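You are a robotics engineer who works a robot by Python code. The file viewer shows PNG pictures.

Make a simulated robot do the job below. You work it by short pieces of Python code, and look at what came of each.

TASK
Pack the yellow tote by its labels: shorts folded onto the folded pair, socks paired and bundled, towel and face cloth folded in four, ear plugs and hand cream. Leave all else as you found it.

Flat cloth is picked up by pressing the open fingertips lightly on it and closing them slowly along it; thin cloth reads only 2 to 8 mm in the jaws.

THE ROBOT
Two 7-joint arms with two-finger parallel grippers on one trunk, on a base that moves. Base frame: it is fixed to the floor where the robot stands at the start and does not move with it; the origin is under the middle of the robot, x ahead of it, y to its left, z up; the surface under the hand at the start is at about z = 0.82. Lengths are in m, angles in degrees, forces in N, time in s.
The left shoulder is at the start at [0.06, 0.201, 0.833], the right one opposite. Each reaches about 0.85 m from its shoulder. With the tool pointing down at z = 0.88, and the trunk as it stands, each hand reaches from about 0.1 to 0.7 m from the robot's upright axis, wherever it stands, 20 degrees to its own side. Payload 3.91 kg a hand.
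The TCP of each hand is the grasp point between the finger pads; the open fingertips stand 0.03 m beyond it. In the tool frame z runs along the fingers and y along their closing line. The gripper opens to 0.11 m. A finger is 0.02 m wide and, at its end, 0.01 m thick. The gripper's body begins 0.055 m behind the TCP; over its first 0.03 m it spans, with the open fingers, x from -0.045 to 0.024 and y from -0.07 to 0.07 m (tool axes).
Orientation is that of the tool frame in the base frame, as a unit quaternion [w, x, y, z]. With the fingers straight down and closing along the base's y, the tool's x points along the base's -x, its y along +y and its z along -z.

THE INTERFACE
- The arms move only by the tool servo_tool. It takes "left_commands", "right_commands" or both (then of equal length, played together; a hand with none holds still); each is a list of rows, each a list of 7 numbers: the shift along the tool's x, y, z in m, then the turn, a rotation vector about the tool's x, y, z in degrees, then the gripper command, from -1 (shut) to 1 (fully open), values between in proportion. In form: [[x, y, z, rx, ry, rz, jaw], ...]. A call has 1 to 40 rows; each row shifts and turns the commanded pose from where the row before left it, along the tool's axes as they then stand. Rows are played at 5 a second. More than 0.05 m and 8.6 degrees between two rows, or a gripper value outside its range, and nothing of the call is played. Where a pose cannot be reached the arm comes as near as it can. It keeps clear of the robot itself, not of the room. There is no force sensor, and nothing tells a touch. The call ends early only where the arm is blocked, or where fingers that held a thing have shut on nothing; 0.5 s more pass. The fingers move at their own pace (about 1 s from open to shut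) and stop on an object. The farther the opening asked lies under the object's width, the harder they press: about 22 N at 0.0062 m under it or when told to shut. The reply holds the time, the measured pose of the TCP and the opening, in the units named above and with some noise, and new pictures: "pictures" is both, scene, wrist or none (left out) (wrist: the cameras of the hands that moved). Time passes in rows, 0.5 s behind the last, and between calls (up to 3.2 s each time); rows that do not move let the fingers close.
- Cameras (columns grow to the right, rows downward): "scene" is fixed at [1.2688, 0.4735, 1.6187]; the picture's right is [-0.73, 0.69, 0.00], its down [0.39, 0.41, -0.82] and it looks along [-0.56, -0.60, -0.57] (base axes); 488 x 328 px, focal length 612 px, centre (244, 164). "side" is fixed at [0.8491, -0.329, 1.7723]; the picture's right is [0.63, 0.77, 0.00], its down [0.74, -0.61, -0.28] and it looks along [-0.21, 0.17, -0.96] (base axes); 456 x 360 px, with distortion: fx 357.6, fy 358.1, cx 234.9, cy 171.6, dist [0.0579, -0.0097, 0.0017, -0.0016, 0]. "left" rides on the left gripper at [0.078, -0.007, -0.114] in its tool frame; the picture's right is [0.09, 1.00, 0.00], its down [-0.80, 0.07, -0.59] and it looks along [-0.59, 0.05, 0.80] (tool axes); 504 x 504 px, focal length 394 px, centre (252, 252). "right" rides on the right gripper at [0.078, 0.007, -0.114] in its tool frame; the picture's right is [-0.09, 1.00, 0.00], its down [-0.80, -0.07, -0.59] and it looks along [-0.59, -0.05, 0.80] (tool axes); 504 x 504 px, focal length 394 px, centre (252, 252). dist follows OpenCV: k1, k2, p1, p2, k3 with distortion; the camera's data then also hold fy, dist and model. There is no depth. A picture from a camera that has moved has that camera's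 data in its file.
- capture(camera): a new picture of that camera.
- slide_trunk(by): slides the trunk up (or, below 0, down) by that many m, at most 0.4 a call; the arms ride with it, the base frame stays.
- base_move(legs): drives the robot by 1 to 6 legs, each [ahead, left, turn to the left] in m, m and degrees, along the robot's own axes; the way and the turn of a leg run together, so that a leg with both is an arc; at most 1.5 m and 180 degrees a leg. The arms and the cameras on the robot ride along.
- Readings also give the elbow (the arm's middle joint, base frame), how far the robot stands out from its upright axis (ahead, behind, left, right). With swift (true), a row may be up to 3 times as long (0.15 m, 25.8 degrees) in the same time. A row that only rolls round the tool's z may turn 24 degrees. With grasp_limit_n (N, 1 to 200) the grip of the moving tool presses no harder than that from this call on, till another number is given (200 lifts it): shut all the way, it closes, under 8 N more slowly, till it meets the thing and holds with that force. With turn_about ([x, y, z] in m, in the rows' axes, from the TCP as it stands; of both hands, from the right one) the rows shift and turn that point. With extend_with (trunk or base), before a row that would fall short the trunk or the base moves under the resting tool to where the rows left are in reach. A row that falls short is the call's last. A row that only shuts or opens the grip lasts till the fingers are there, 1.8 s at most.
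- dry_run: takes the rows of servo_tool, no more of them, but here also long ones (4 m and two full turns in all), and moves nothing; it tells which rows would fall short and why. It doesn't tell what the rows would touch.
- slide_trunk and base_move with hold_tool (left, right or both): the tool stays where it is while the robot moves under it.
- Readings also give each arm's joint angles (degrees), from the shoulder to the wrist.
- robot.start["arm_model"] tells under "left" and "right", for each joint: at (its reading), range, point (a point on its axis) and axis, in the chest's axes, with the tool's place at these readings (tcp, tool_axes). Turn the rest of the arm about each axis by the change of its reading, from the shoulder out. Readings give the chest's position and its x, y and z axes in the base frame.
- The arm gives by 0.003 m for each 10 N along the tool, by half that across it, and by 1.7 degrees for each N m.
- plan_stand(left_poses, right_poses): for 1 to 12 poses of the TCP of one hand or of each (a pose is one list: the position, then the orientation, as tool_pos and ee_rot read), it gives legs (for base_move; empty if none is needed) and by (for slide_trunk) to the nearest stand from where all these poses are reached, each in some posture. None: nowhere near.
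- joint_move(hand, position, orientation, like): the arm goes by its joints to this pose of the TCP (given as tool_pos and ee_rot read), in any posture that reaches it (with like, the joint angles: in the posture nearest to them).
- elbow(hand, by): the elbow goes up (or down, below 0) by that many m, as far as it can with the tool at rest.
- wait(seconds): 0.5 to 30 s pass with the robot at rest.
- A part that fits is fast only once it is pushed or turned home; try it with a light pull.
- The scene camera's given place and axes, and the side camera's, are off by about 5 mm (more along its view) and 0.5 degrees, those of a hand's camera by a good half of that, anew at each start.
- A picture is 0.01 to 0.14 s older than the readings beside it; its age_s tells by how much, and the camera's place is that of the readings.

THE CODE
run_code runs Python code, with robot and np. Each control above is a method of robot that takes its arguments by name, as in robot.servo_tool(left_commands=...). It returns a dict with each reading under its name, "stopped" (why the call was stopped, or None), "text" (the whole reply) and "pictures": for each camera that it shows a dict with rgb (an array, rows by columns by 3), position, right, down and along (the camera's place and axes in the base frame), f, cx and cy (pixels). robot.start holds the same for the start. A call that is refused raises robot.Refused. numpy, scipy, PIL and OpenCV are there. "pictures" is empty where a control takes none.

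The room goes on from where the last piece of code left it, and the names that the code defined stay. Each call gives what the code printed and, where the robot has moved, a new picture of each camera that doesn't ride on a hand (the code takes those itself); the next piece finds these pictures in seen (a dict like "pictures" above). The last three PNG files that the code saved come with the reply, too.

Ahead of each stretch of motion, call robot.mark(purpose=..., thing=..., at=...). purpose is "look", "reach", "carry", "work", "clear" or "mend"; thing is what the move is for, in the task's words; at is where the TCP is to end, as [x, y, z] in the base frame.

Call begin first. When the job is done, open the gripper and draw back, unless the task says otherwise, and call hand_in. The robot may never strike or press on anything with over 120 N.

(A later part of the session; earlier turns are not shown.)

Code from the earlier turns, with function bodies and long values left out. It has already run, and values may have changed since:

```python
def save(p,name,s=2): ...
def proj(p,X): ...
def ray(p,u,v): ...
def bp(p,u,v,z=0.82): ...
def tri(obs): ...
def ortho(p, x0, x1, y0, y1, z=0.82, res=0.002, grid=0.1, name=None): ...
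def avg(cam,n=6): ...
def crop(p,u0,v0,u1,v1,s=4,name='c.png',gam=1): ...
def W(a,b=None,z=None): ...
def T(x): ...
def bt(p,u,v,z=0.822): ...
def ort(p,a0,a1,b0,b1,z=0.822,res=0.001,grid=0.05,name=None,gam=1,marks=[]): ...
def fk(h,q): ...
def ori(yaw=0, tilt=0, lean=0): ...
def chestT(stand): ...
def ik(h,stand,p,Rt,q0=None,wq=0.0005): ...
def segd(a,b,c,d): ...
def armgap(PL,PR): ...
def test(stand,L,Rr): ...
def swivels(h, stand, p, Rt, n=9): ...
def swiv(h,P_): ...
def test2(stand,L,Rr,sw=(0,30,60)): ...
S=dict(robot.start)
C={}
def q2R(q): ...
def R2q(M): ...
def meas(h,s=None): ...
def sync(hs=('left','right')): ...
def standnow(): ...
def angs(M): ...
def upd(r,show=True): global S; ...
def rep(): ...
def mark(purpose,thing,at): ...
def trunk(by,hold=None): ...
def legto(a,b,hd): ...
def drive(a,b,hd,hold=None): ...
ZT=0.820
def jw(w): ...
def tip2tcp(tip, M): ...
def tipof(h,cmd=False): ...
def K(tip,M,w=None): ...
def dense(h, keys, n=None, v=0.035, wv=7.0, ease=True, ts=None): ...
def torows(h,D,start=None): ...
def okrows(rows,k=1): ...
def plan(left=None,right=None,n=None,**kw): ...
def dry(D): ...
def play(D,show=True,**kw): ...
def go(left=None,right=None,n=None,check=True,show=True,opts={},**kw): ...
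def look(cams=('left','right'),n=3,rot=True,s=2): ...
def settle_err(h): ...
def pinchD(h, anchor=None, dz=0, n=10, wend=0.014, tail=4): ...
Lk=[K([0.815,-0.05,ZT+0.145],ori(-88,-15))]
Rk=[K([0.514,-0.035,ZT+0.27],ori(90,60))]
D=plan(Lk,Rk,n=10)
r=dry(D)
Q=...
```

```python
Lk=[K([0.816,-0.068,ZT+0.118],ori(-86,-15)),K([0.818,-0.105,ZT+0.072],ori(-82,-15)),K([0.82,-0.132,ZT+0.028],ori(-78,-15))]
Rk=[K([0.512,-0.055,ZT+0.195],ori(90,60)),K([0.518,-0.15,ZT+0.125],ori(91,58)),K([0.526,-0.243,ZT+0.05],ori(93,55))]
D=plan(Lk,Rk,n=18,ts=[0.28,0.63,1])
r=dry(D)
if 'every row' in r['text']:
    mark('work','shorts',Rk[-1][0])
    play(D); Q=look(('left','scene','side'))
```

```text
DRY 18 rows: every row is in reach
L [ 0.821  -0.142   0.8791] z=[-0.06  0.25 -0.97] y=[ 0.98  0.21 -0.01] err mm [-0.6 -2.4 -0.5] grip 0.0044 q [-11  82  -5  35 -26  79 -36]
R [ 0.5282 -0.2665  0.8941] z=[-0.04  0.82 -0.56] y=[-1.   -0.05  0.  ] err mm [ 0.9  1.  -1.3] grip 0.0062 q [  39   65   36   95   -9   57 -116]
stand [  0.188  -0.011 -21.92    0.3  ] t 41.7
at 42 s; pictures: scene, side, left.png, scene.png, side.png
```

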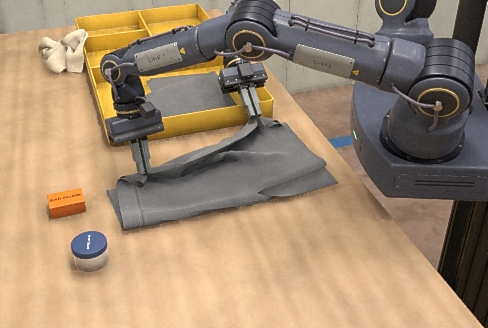

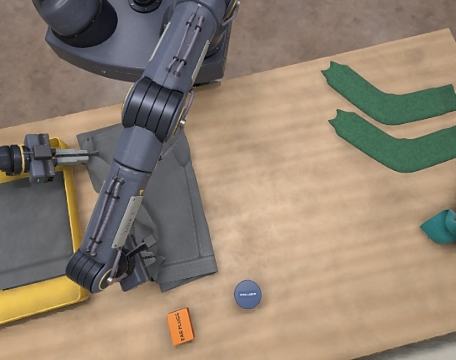

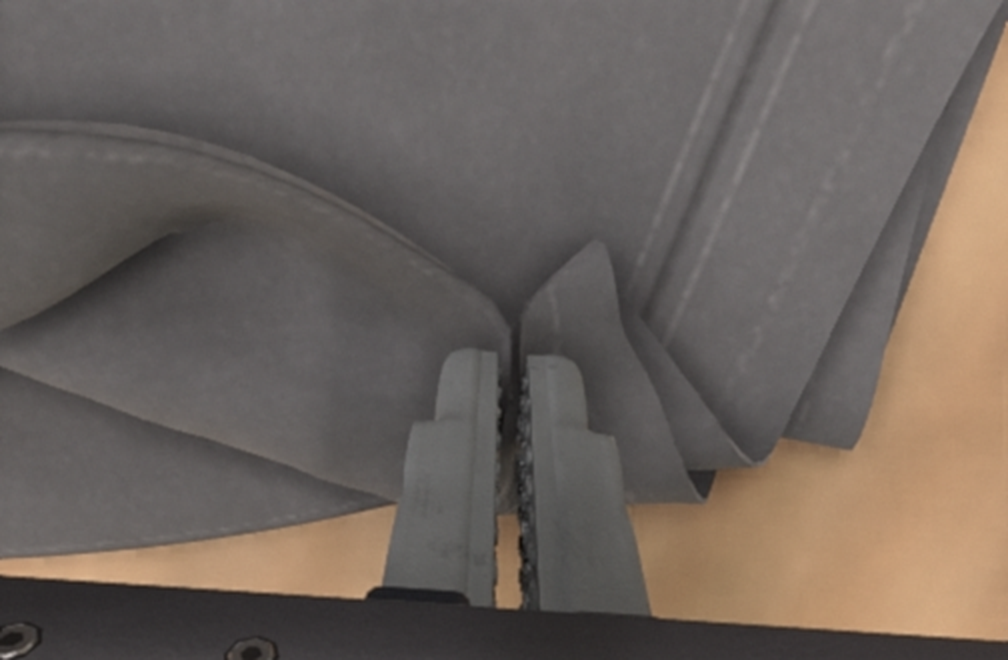

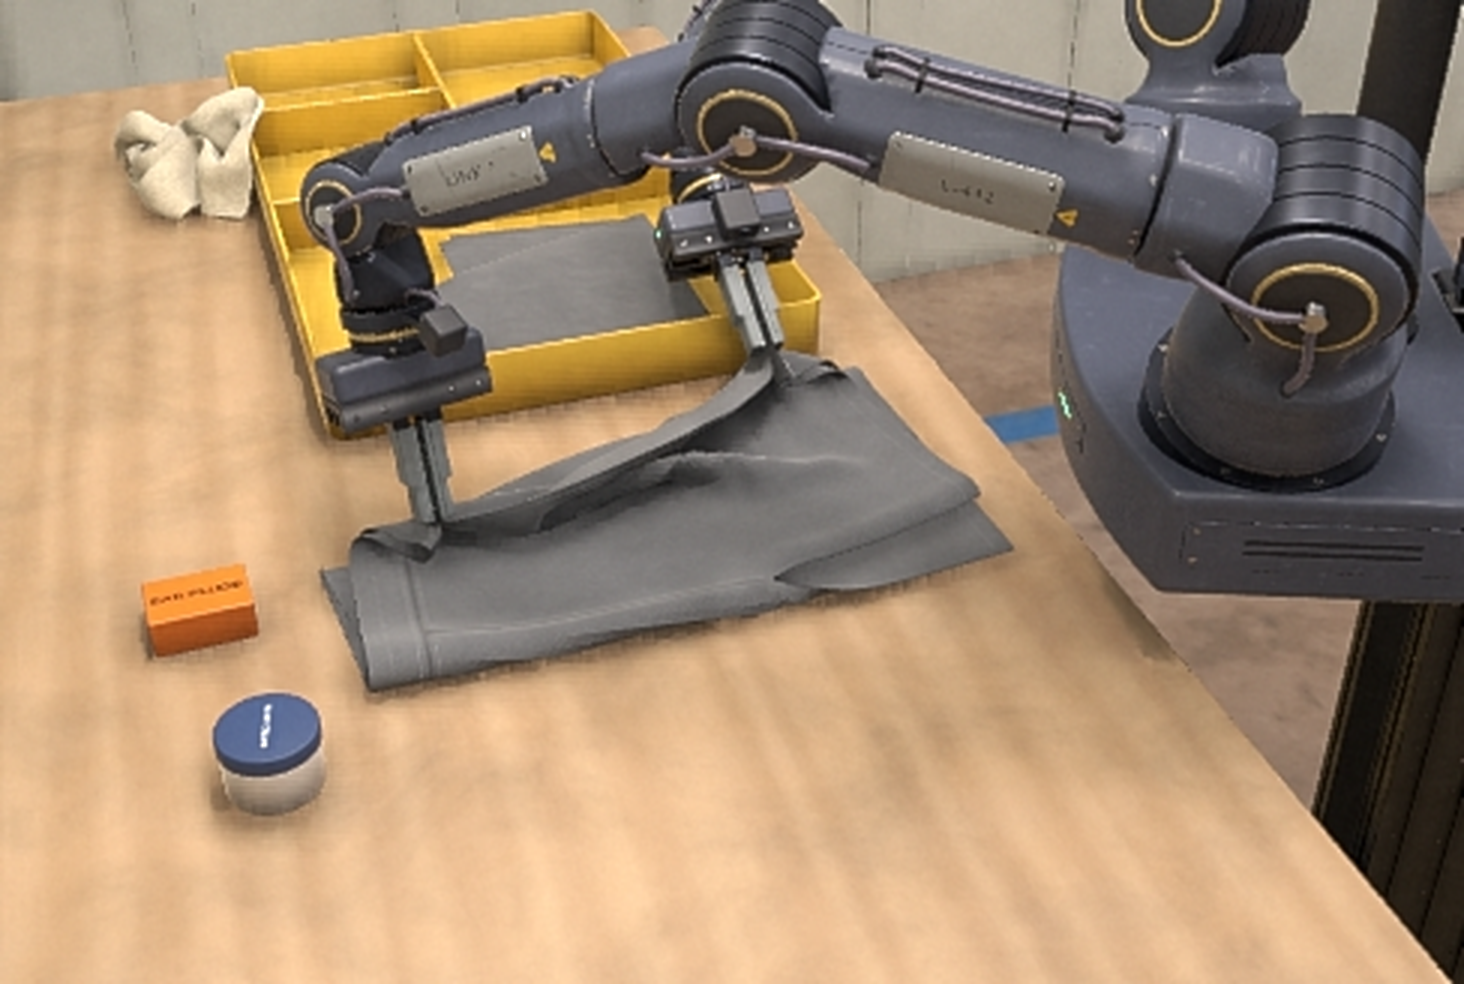

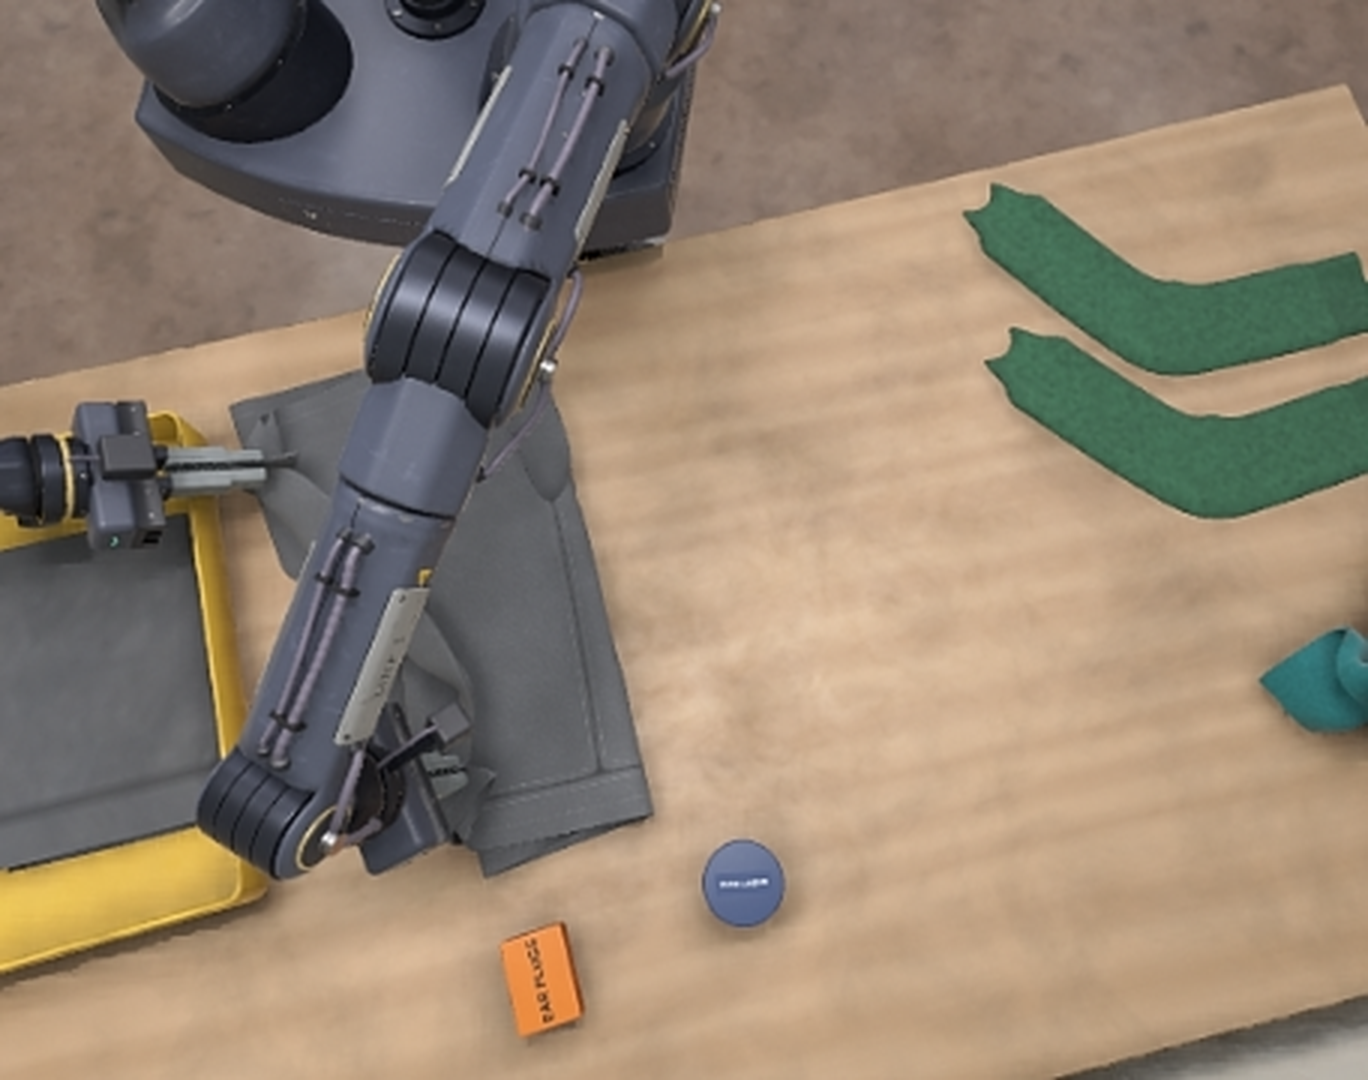

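```python
ort(Q['side'],0.36,1.0,-0.4,0.25,z=0.828,res=0.0007,name='o1.png',gam=0.8)
ort(Q['scene'],0.36,1.0,-0.4,0.25,z=0.828,res=0.0007,name='o2.png',gam=0.8)
Q.update(look(('right',)))
```

```text
at 42 s; pictures: o1.png, o2.png, right.png
```

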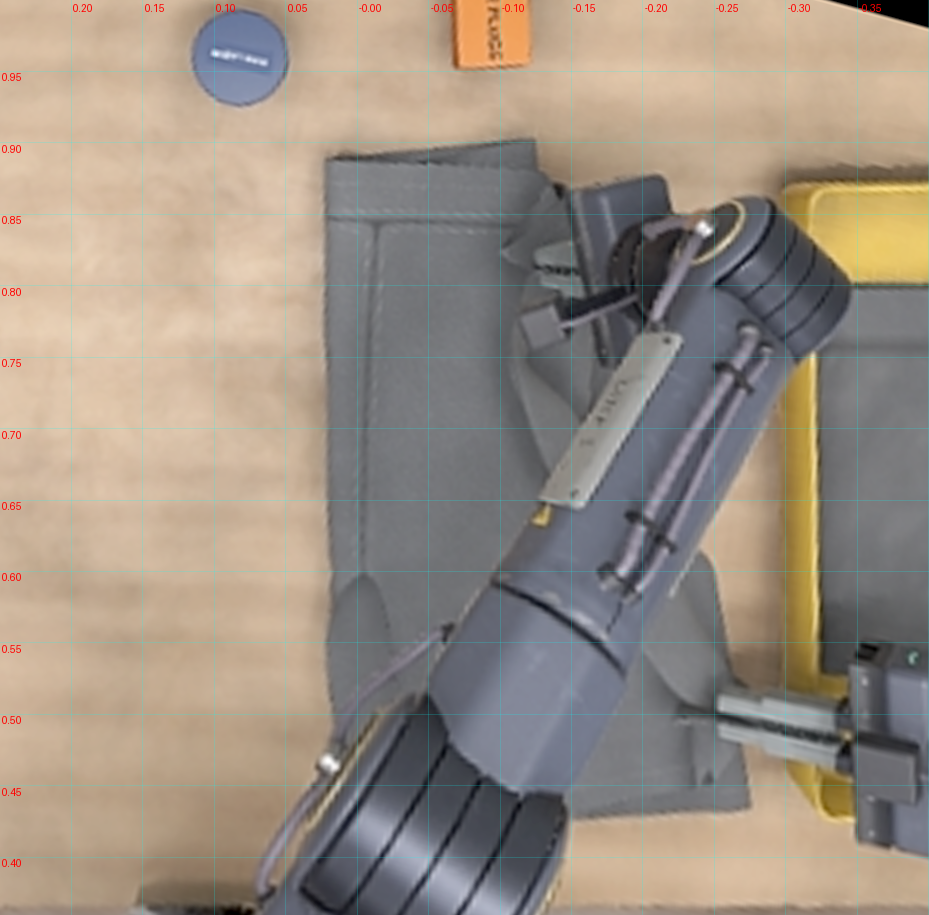

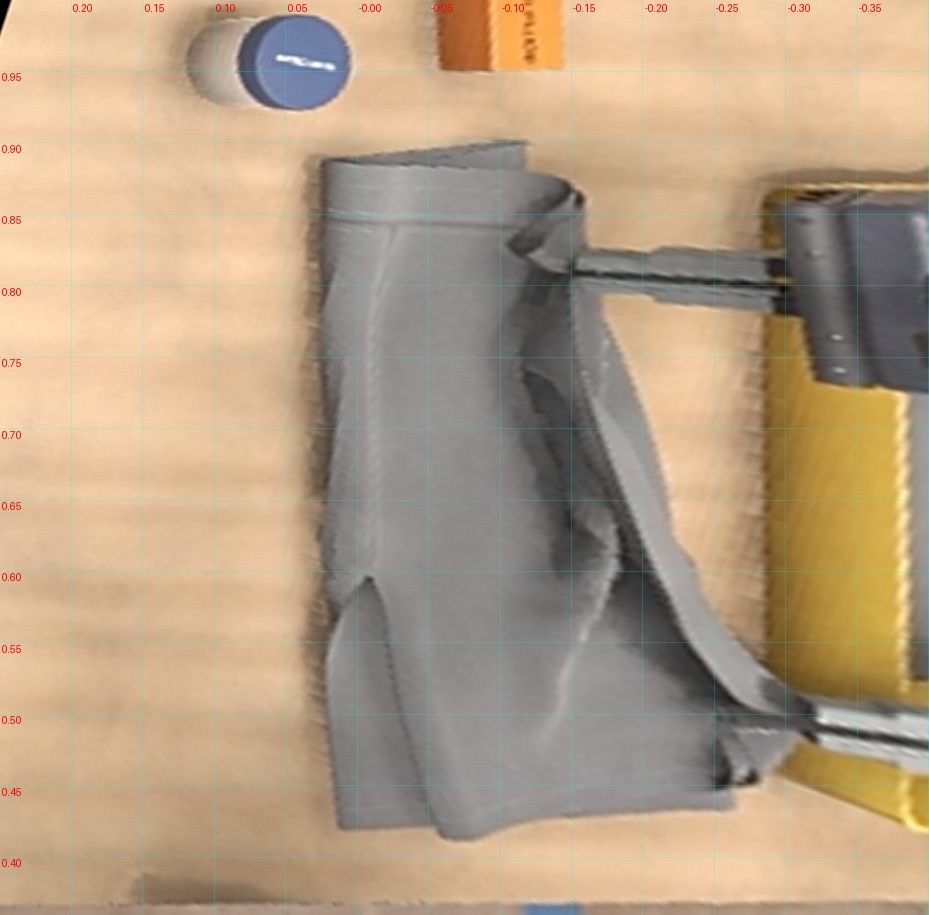

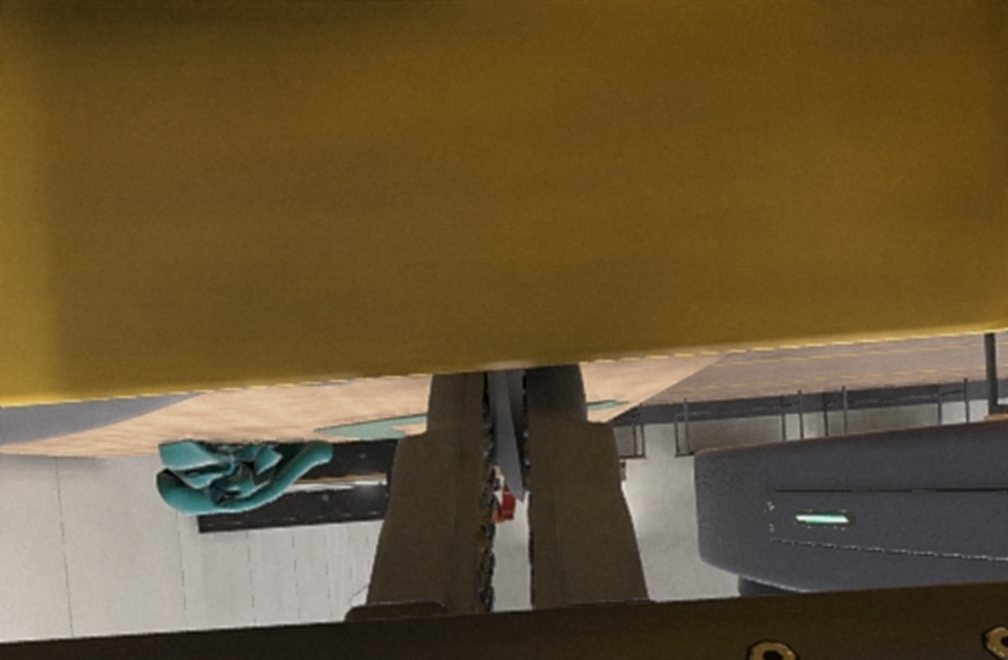

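```python
st=standnow()
for s2 in[st,(0.20,-0.10,-22,0.3),(0.20,-0.16,-22,0.3),(0.21,-0.16,-12,0.3)]:
    print(np.round(s2,2))
    test2(s2,C['left'],C['right'])
    test2(s2,K([0.818,0.01,ZT+0.13],ori(-88,-60))[:2],K([0.52,-0.09,ZT+0.22],ori(90,70))[:2])
    for t in(-45,-60,-70): test2(s2,K([0.82,-0.07,ZT+0.04],ori(-88,t))[:2],K([0.526,-0.205,ZT+0.06],ori(93,65))[:2])
```

```text
[  0.19  -0.01 -21.92   0.3 ]
  ext [np.float64(0.623), np.float64(0.444)] [(0, np.float64(0.153)), (30, np.float64(0.153)), (60, np.float64(0.153))] [ -7.  83.  10.  33. -41.  83. -33.] [  21.   58.   11.   94.   17.   59. -137.]
  ext [np.float64(0.618), np.float64(0.365)] [(0, np.float64(0.063)), (30, np.float64(0.085))] [ -7.  82.  10.  36. -73. 114. -44.] [   5.   42.   15.  112.   46.   58. -135.]
  ext [np.float64(0.649), np.float64(0.444)] [(0, np.float64(0.145)), (30, np.float64(0.148)), (60, np.float64(0.149))] [-11. 100.  10.   8. -64. 108. -50.] [  20.   62.   10.   94.   26.   63. -143.]
  unreachable 0 9
  unreachable 0 9
[  0.2  -0.1 -22.    0.3]
  ext [np.float64(0.567), np.float64(0.397)] [(0, np.float64(0.153)), (30, np.float64(0.153)), (60, np.float64(0.153))] [  2.  69.  10.  59. -44.  71. -30.] [  12.   59.   10.  105.   28.   46. -140.]
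  ext [np.float64(0.561), np.float64(0.341)] [(0, np.float64(0.068)), (30, np.float64(0.083))] [  2.  69.  10.  61. -73. 106. -36.] [  -7.   44.   16.  117.   61.   47. -141.]
  ext [np.float64(0.589), np.float64(0.401)] [(0, np.float64(0.153)), (30, np.float64(0.153)), (60, np.float64(0.153))] [ -1.  79.  10.  50. -64.  94. -34.] [  10.   63.    9.  104.   38.   51. -149.]
  ext [np.float64(0.619), np.float64(0.401)] [(0, np.float64(0.141)), (30, np.float64(0.153))] [ -4.  90.   9.  36. -72. 108. -39.] [  10.   63.    9.  104.   38.   51. -149.]
Traceback (most recent call last):
  File "code22", line 7, in <module>
    for t in(-45,-60,-70): test2(s2,K([0.82,-0.07,ZT+0.04],ori(-88,t))[:2],K([0.526,-0.205,ZT+0.06],ori(93,65))[:2])
                           ~~~~~^^^^^^^^^^^^^^^^^^^^^^^^^^^^^^^^^^^^^^^^^^^^^^^^^^^^^^^^^^^^^^^^^^^^^^^^^^^^^^^^^^^^
  File "code6", line 21, in test2
    print('  ext',[round(np.linalg.norm(X[0][2][5]-X[0][2][1]),3) for X in(A,B)],[(int(a[0]),round(armgap(a[2],b[2]),3)) for a in A for b in B if a[0]==b[0] and a[0] in sw], np.round(A[3][1]),np.round(B[3][1]))
                                                                                                                                                                                       ~^^^
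IndexError: list index out of range
at 42 s; pictures: none, as the robot has not moved
```

```python
def test2(stand,L,Rr,sw=(0,30,60)):
    A=swivels('left',stand,*L); B=swivels('right',stand,*Rr)
    if not A or not B: print('  unreachable',len(A),len(B)); return
    print('  ext',[float(round(np.linalg.norm(X[0][2][5]-X[0][2][1]),3)) for X in(A,B)],'gap',[(int(a[0]),float(round(armgap(a[2],b[2]),3))) for a in A for b in B if a[0]==b[0] and a[0] in sw], np.round(A[min(2,len(A)-1)][1]),np.round(B[min(2,len(B)-1)][1]))
def goc(left=None,right=None,mk=None,opts={},**kw):
    D=plan(left,right,**kw); r=dry(D)
    if 'every row' not in r['text']: print('NOT MOVED'); return None
    if mk: mark(mk[0],mk[1],list(D.values())[0][-1][0])
    return play(D,**opts)
Lk=[K([0.818,-0.06,ZT+0.105],ori(-84,-28)),K([0.815,0.045,ZT+0.145],ori(-90,-50))]
Rk=[K([0.52,-0.14,ZT+0.17],ori(91,60)),K([0.514,-0.02,ZT+0.245],ori(90,68))]
r=goc(Lk,Rk,mk=('mend','shorts'),n=14,ts=[0.5,1])
if r: Q=look(('left','scene','side'))
```

```text
DRY 14 rows: every row is in reach
L [0.8144 0.02   0.9918] z=[-0.01  0.76 -0.64] y=[ 1.    0.01 -0.01] err mm [-0.6 -2.  -0.1] grip 0.0044 q [-16  68 -18  56 -43  92 -47]
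R [ 0.5151 -0.0491  1.085 ] z=[-0.    0.93 -0.37] y=[-1. -0. -0.] err mm [ 1.1 -1.3 -0.5] grip 0.0062 q [ 23  55  56 116  12  34 -98]
stand [  0.188  -0.011 -21.92    0.3  ] t 45.8
at 46 s; pictures: scene, side, left.png, scene.png, side.png
```

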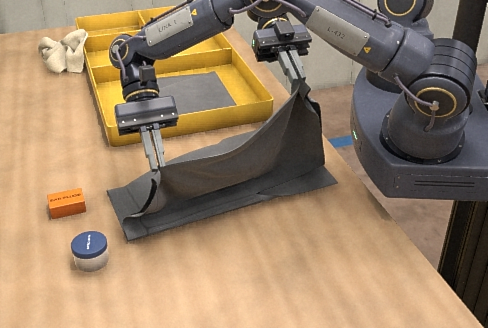

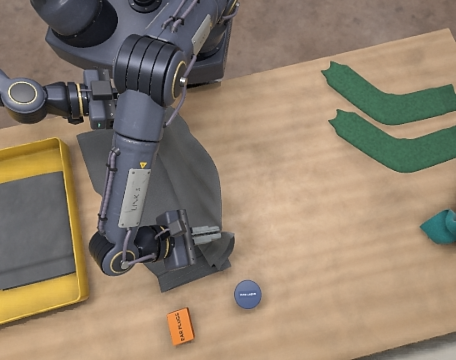

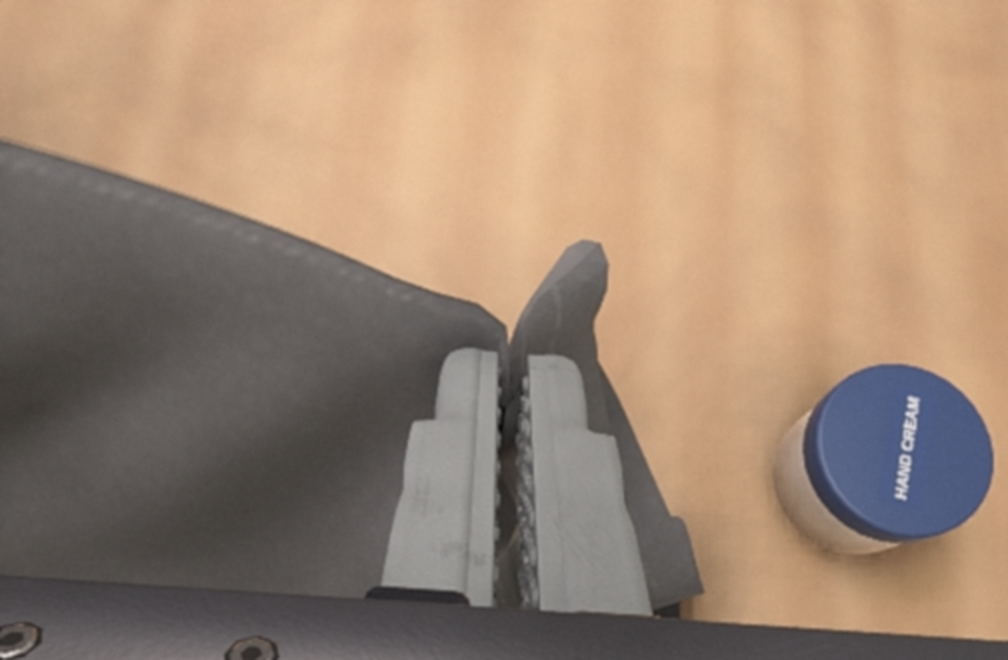

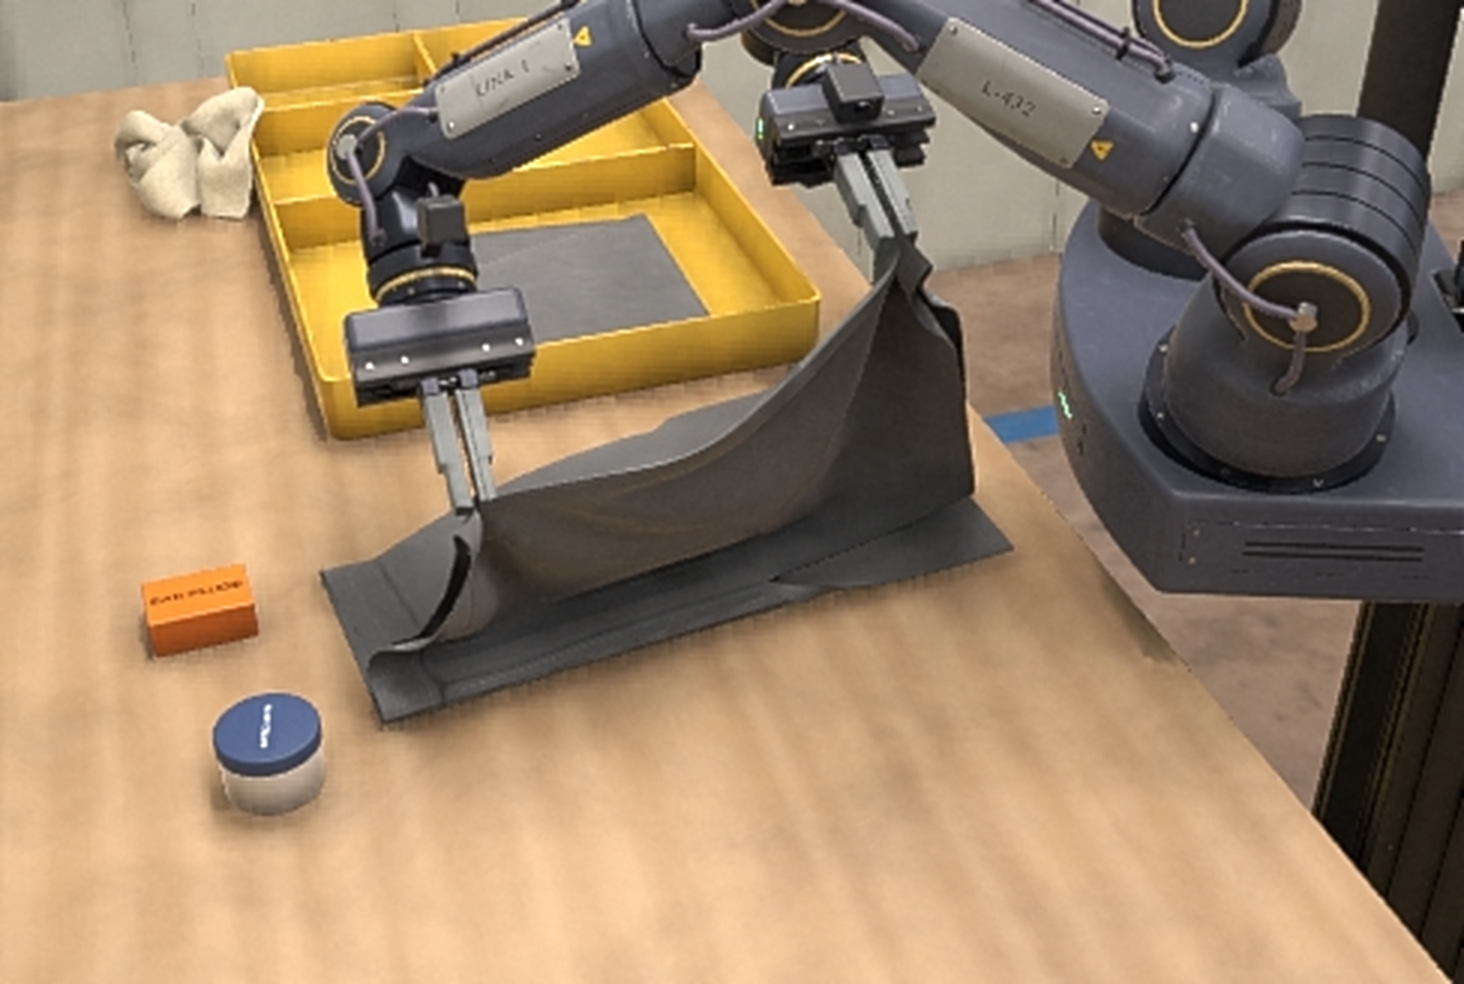

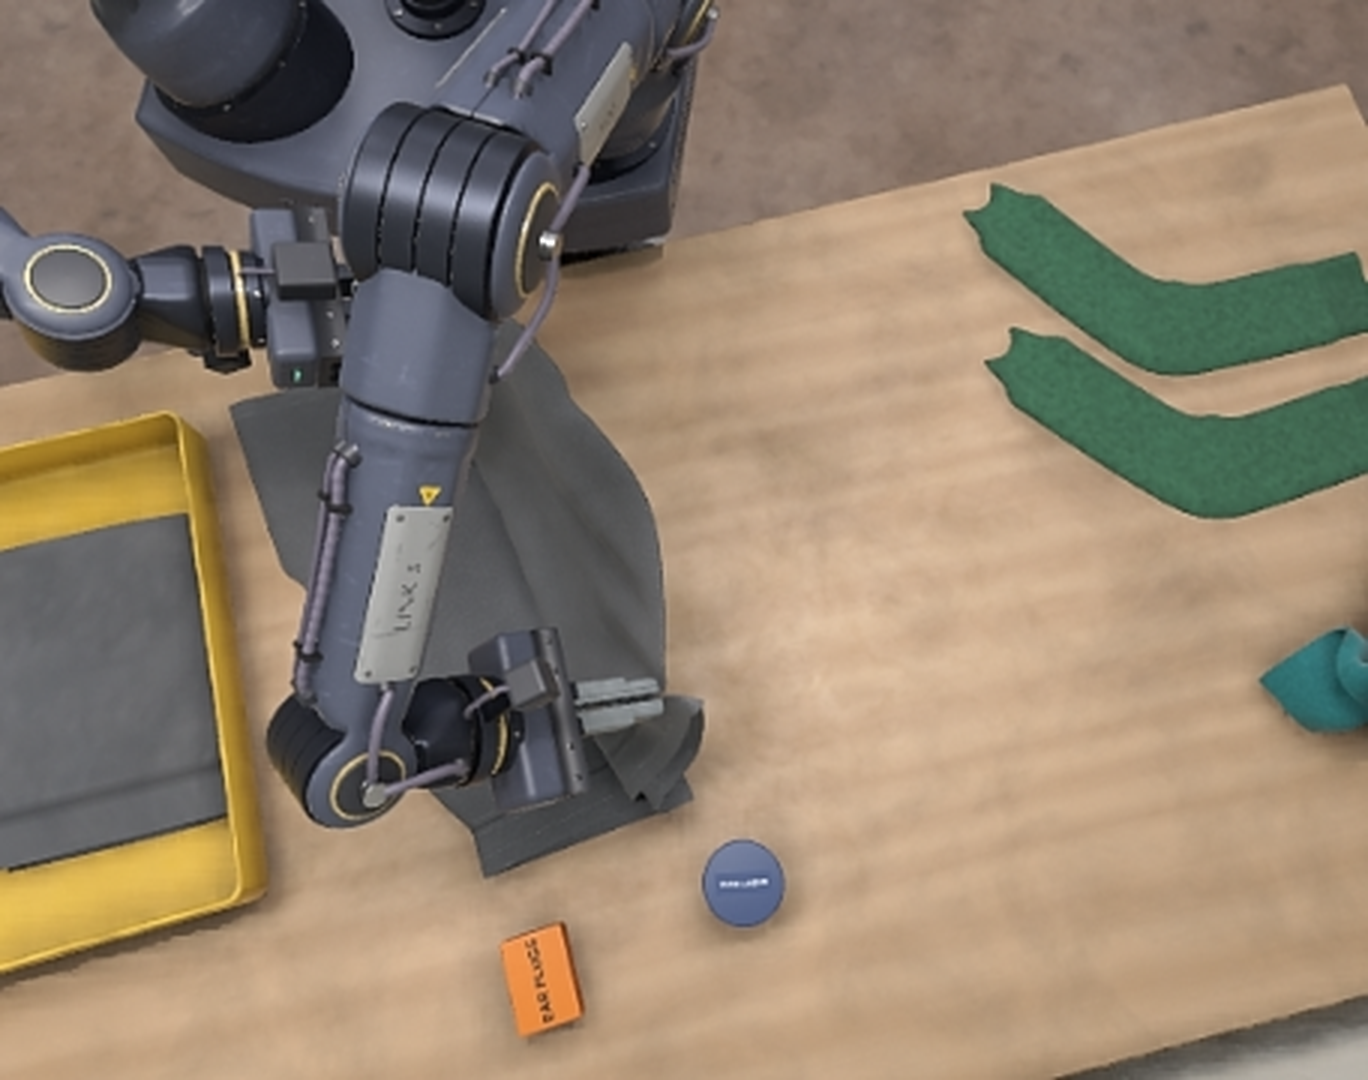

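```python
Lk=[K([0.812,0.07,ZT+0.175],ori(-90,-45))]
Rk=[K([0.51,0.07,ZT+0.305],ori(90,68))]
test2(standnow(),Lk[0][:2],Rk[0][:2])
r=goc(Lk,Rk,n=8)
if r: Q=look(('right','scene','side'))
```

```text
ext [0.556, 0.361] gap [(0, -0.002), (30, 0.003), (60, 0.007)] [ -6.  58.  -0.  63. -56.  94. -44.] [ -31.   35.    6.  113.   69.   50. -126.]
DRY 8 rows: every row is in reach
L [0.8116 0.0475 1.0235] z=[-0.    0.71 -0.71] y=[ 1. -0. -0.] err mm [-0.4 -1.3  0.2] grip 0.0044 q [-15  59 -18  64 -43  88 -49]
R [0.5115 0.0422 1.1461] z=[-0.    0.93 -0.37] y=[-1. -0.  0.] err mm [1.5 0.  0.6] grip 0.0062 q [  7  51  59 113  17  26 -87]
stand [  0.188  -0.011 -21.92    0.3  ] t 48.3
at 49 s; pictures: scene, side, right.png, scene.png, side.png
```

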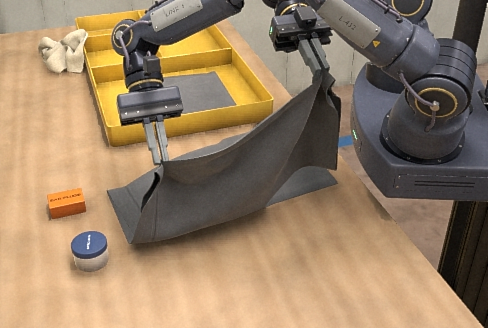

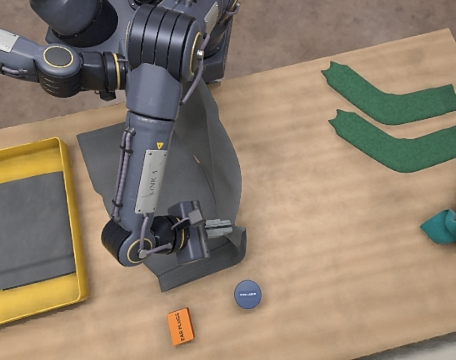

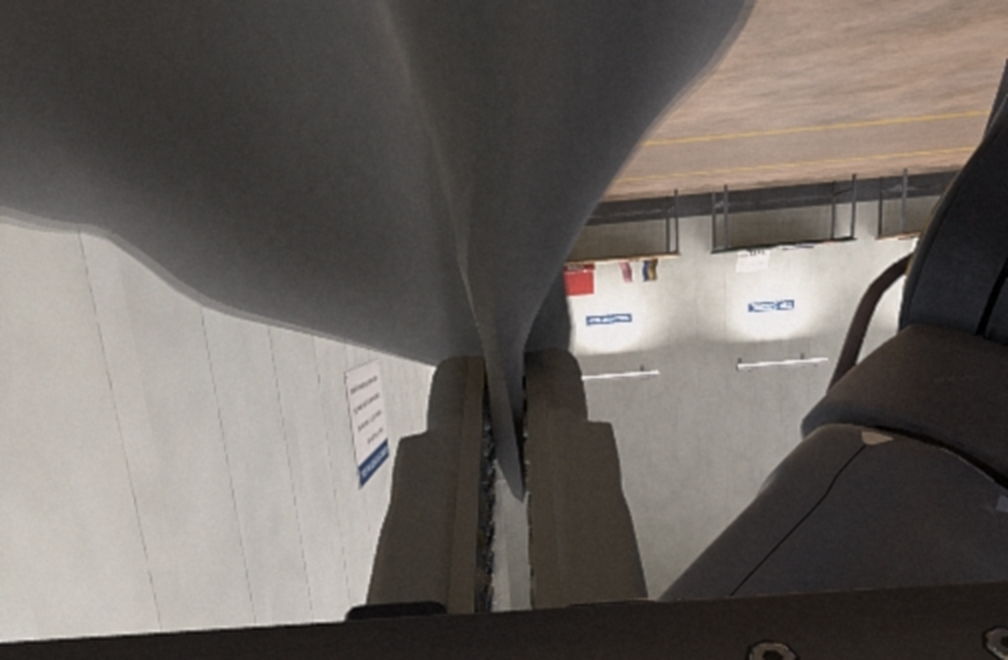

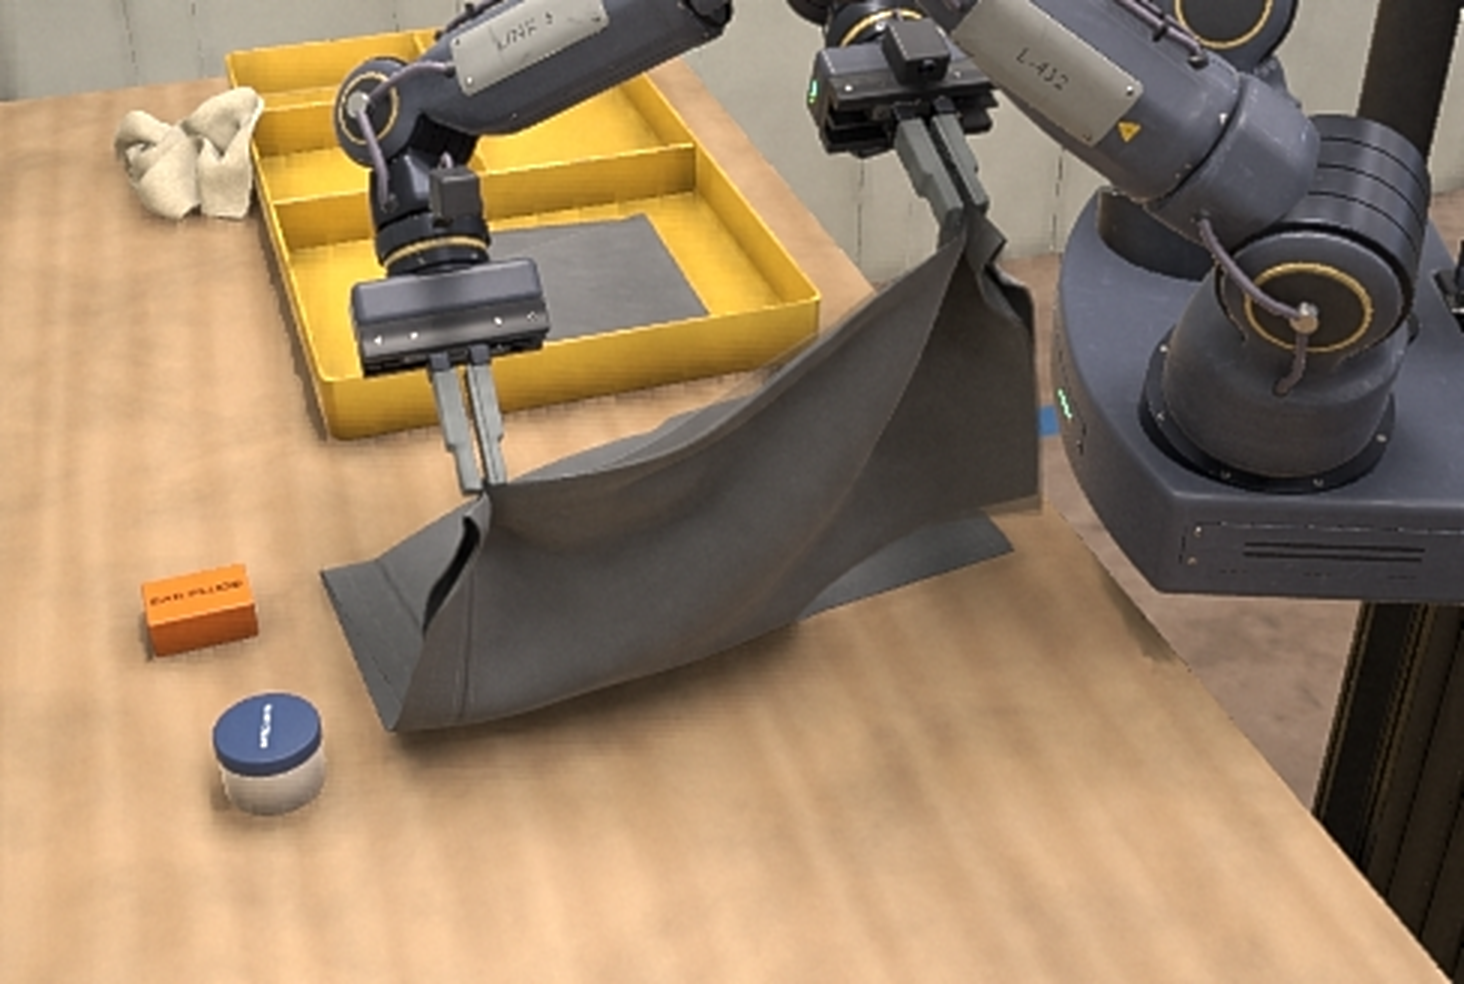

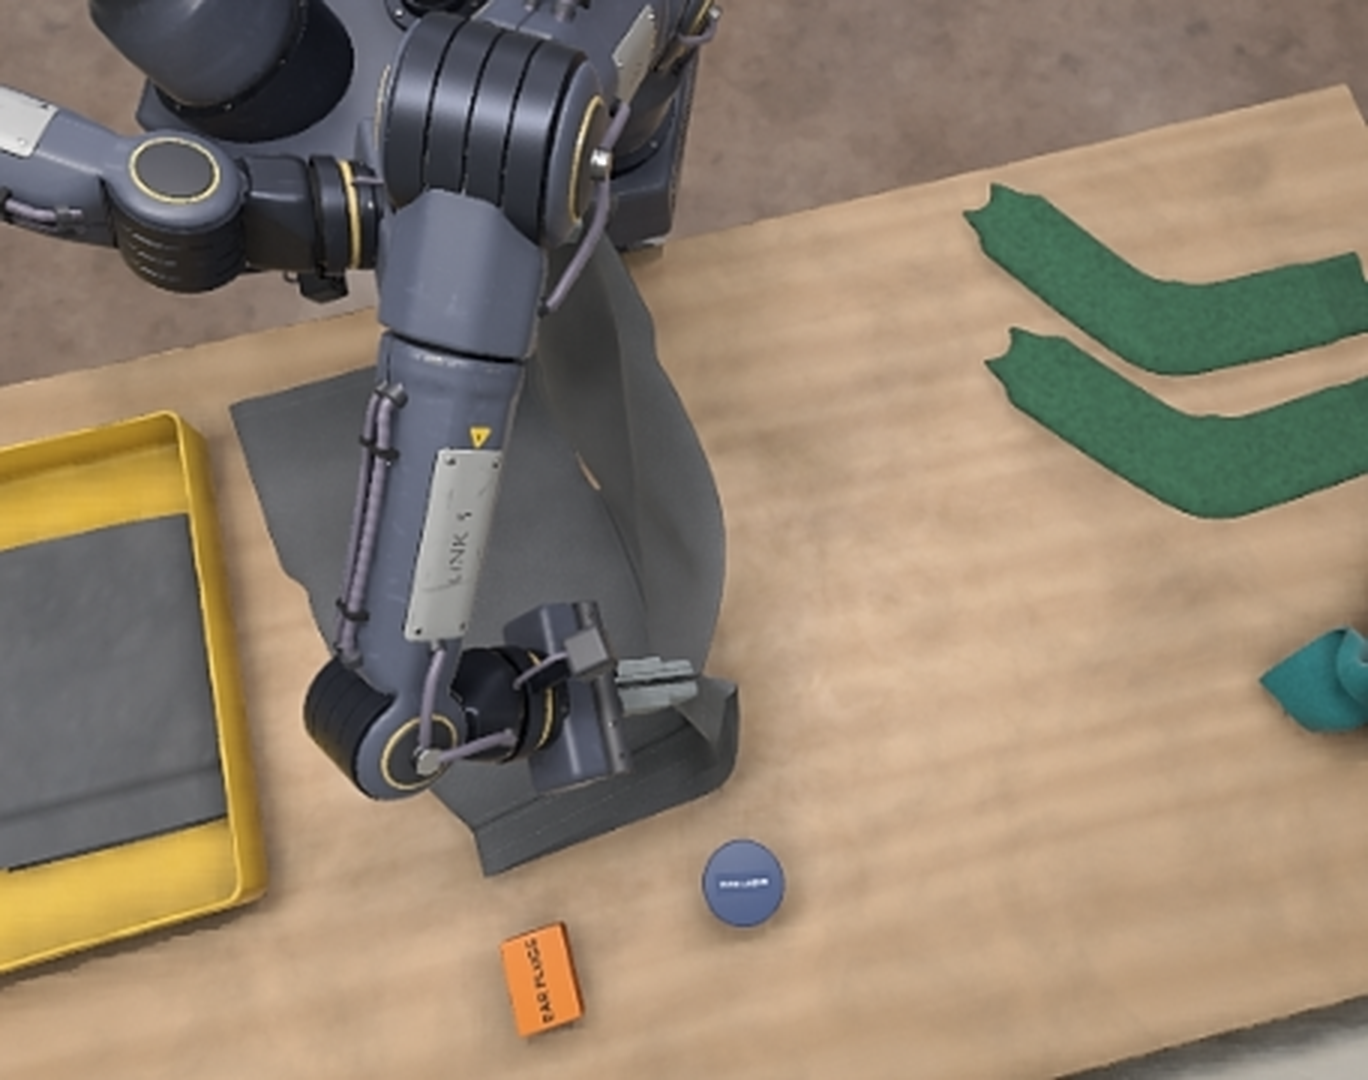

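```python
Lk=[K([0.815,0.03,ZT+0.135],ori(-90,-48)),K([0.82,-0.03,ZT+0.075],ori(-90,-50))]
Rk=[K([0.513,-0.01,ZT+0.225],ori(90,68)),K([0.522,-0.145,ZT+0.105],ori(92,68))]
r=goc(Lk,Rk,n=14,ts=[0.42,1],mk=('work','shorts'))
if r:
    Q=look(('left','scene','side'))
    ort(Q['scene'],0.36,1.0,-0.4,0.25,z=0.828,res=0.0007,name='o2.png',gam=0.8)
```

```text
DRY 14 rows: every row is in reach
L [ 0.819  -0.0554  0.9222] z=[-0.01  0.77 -0.64] y=[ 1.    0.   -0.01] err mm [-1.  -2.4  0.3] grip 0.0044 q [-16  86 -17  34 -41  99 -47]
R [ 0.5233 -0.1735  0.9444] z=[-0.03  0.93 -0.37] y=[-1.   -0.03  0.  ] err mm [ 0.3 -0.7 -1.1] grip 0.0062 q [  38   68   43  104    0   50 -114]
stand [  0.188  -0.011 -21.92    0.3  ] t 55.8
at 56 s; pictures: scene, side, scene.png, side.png, o2.png
```

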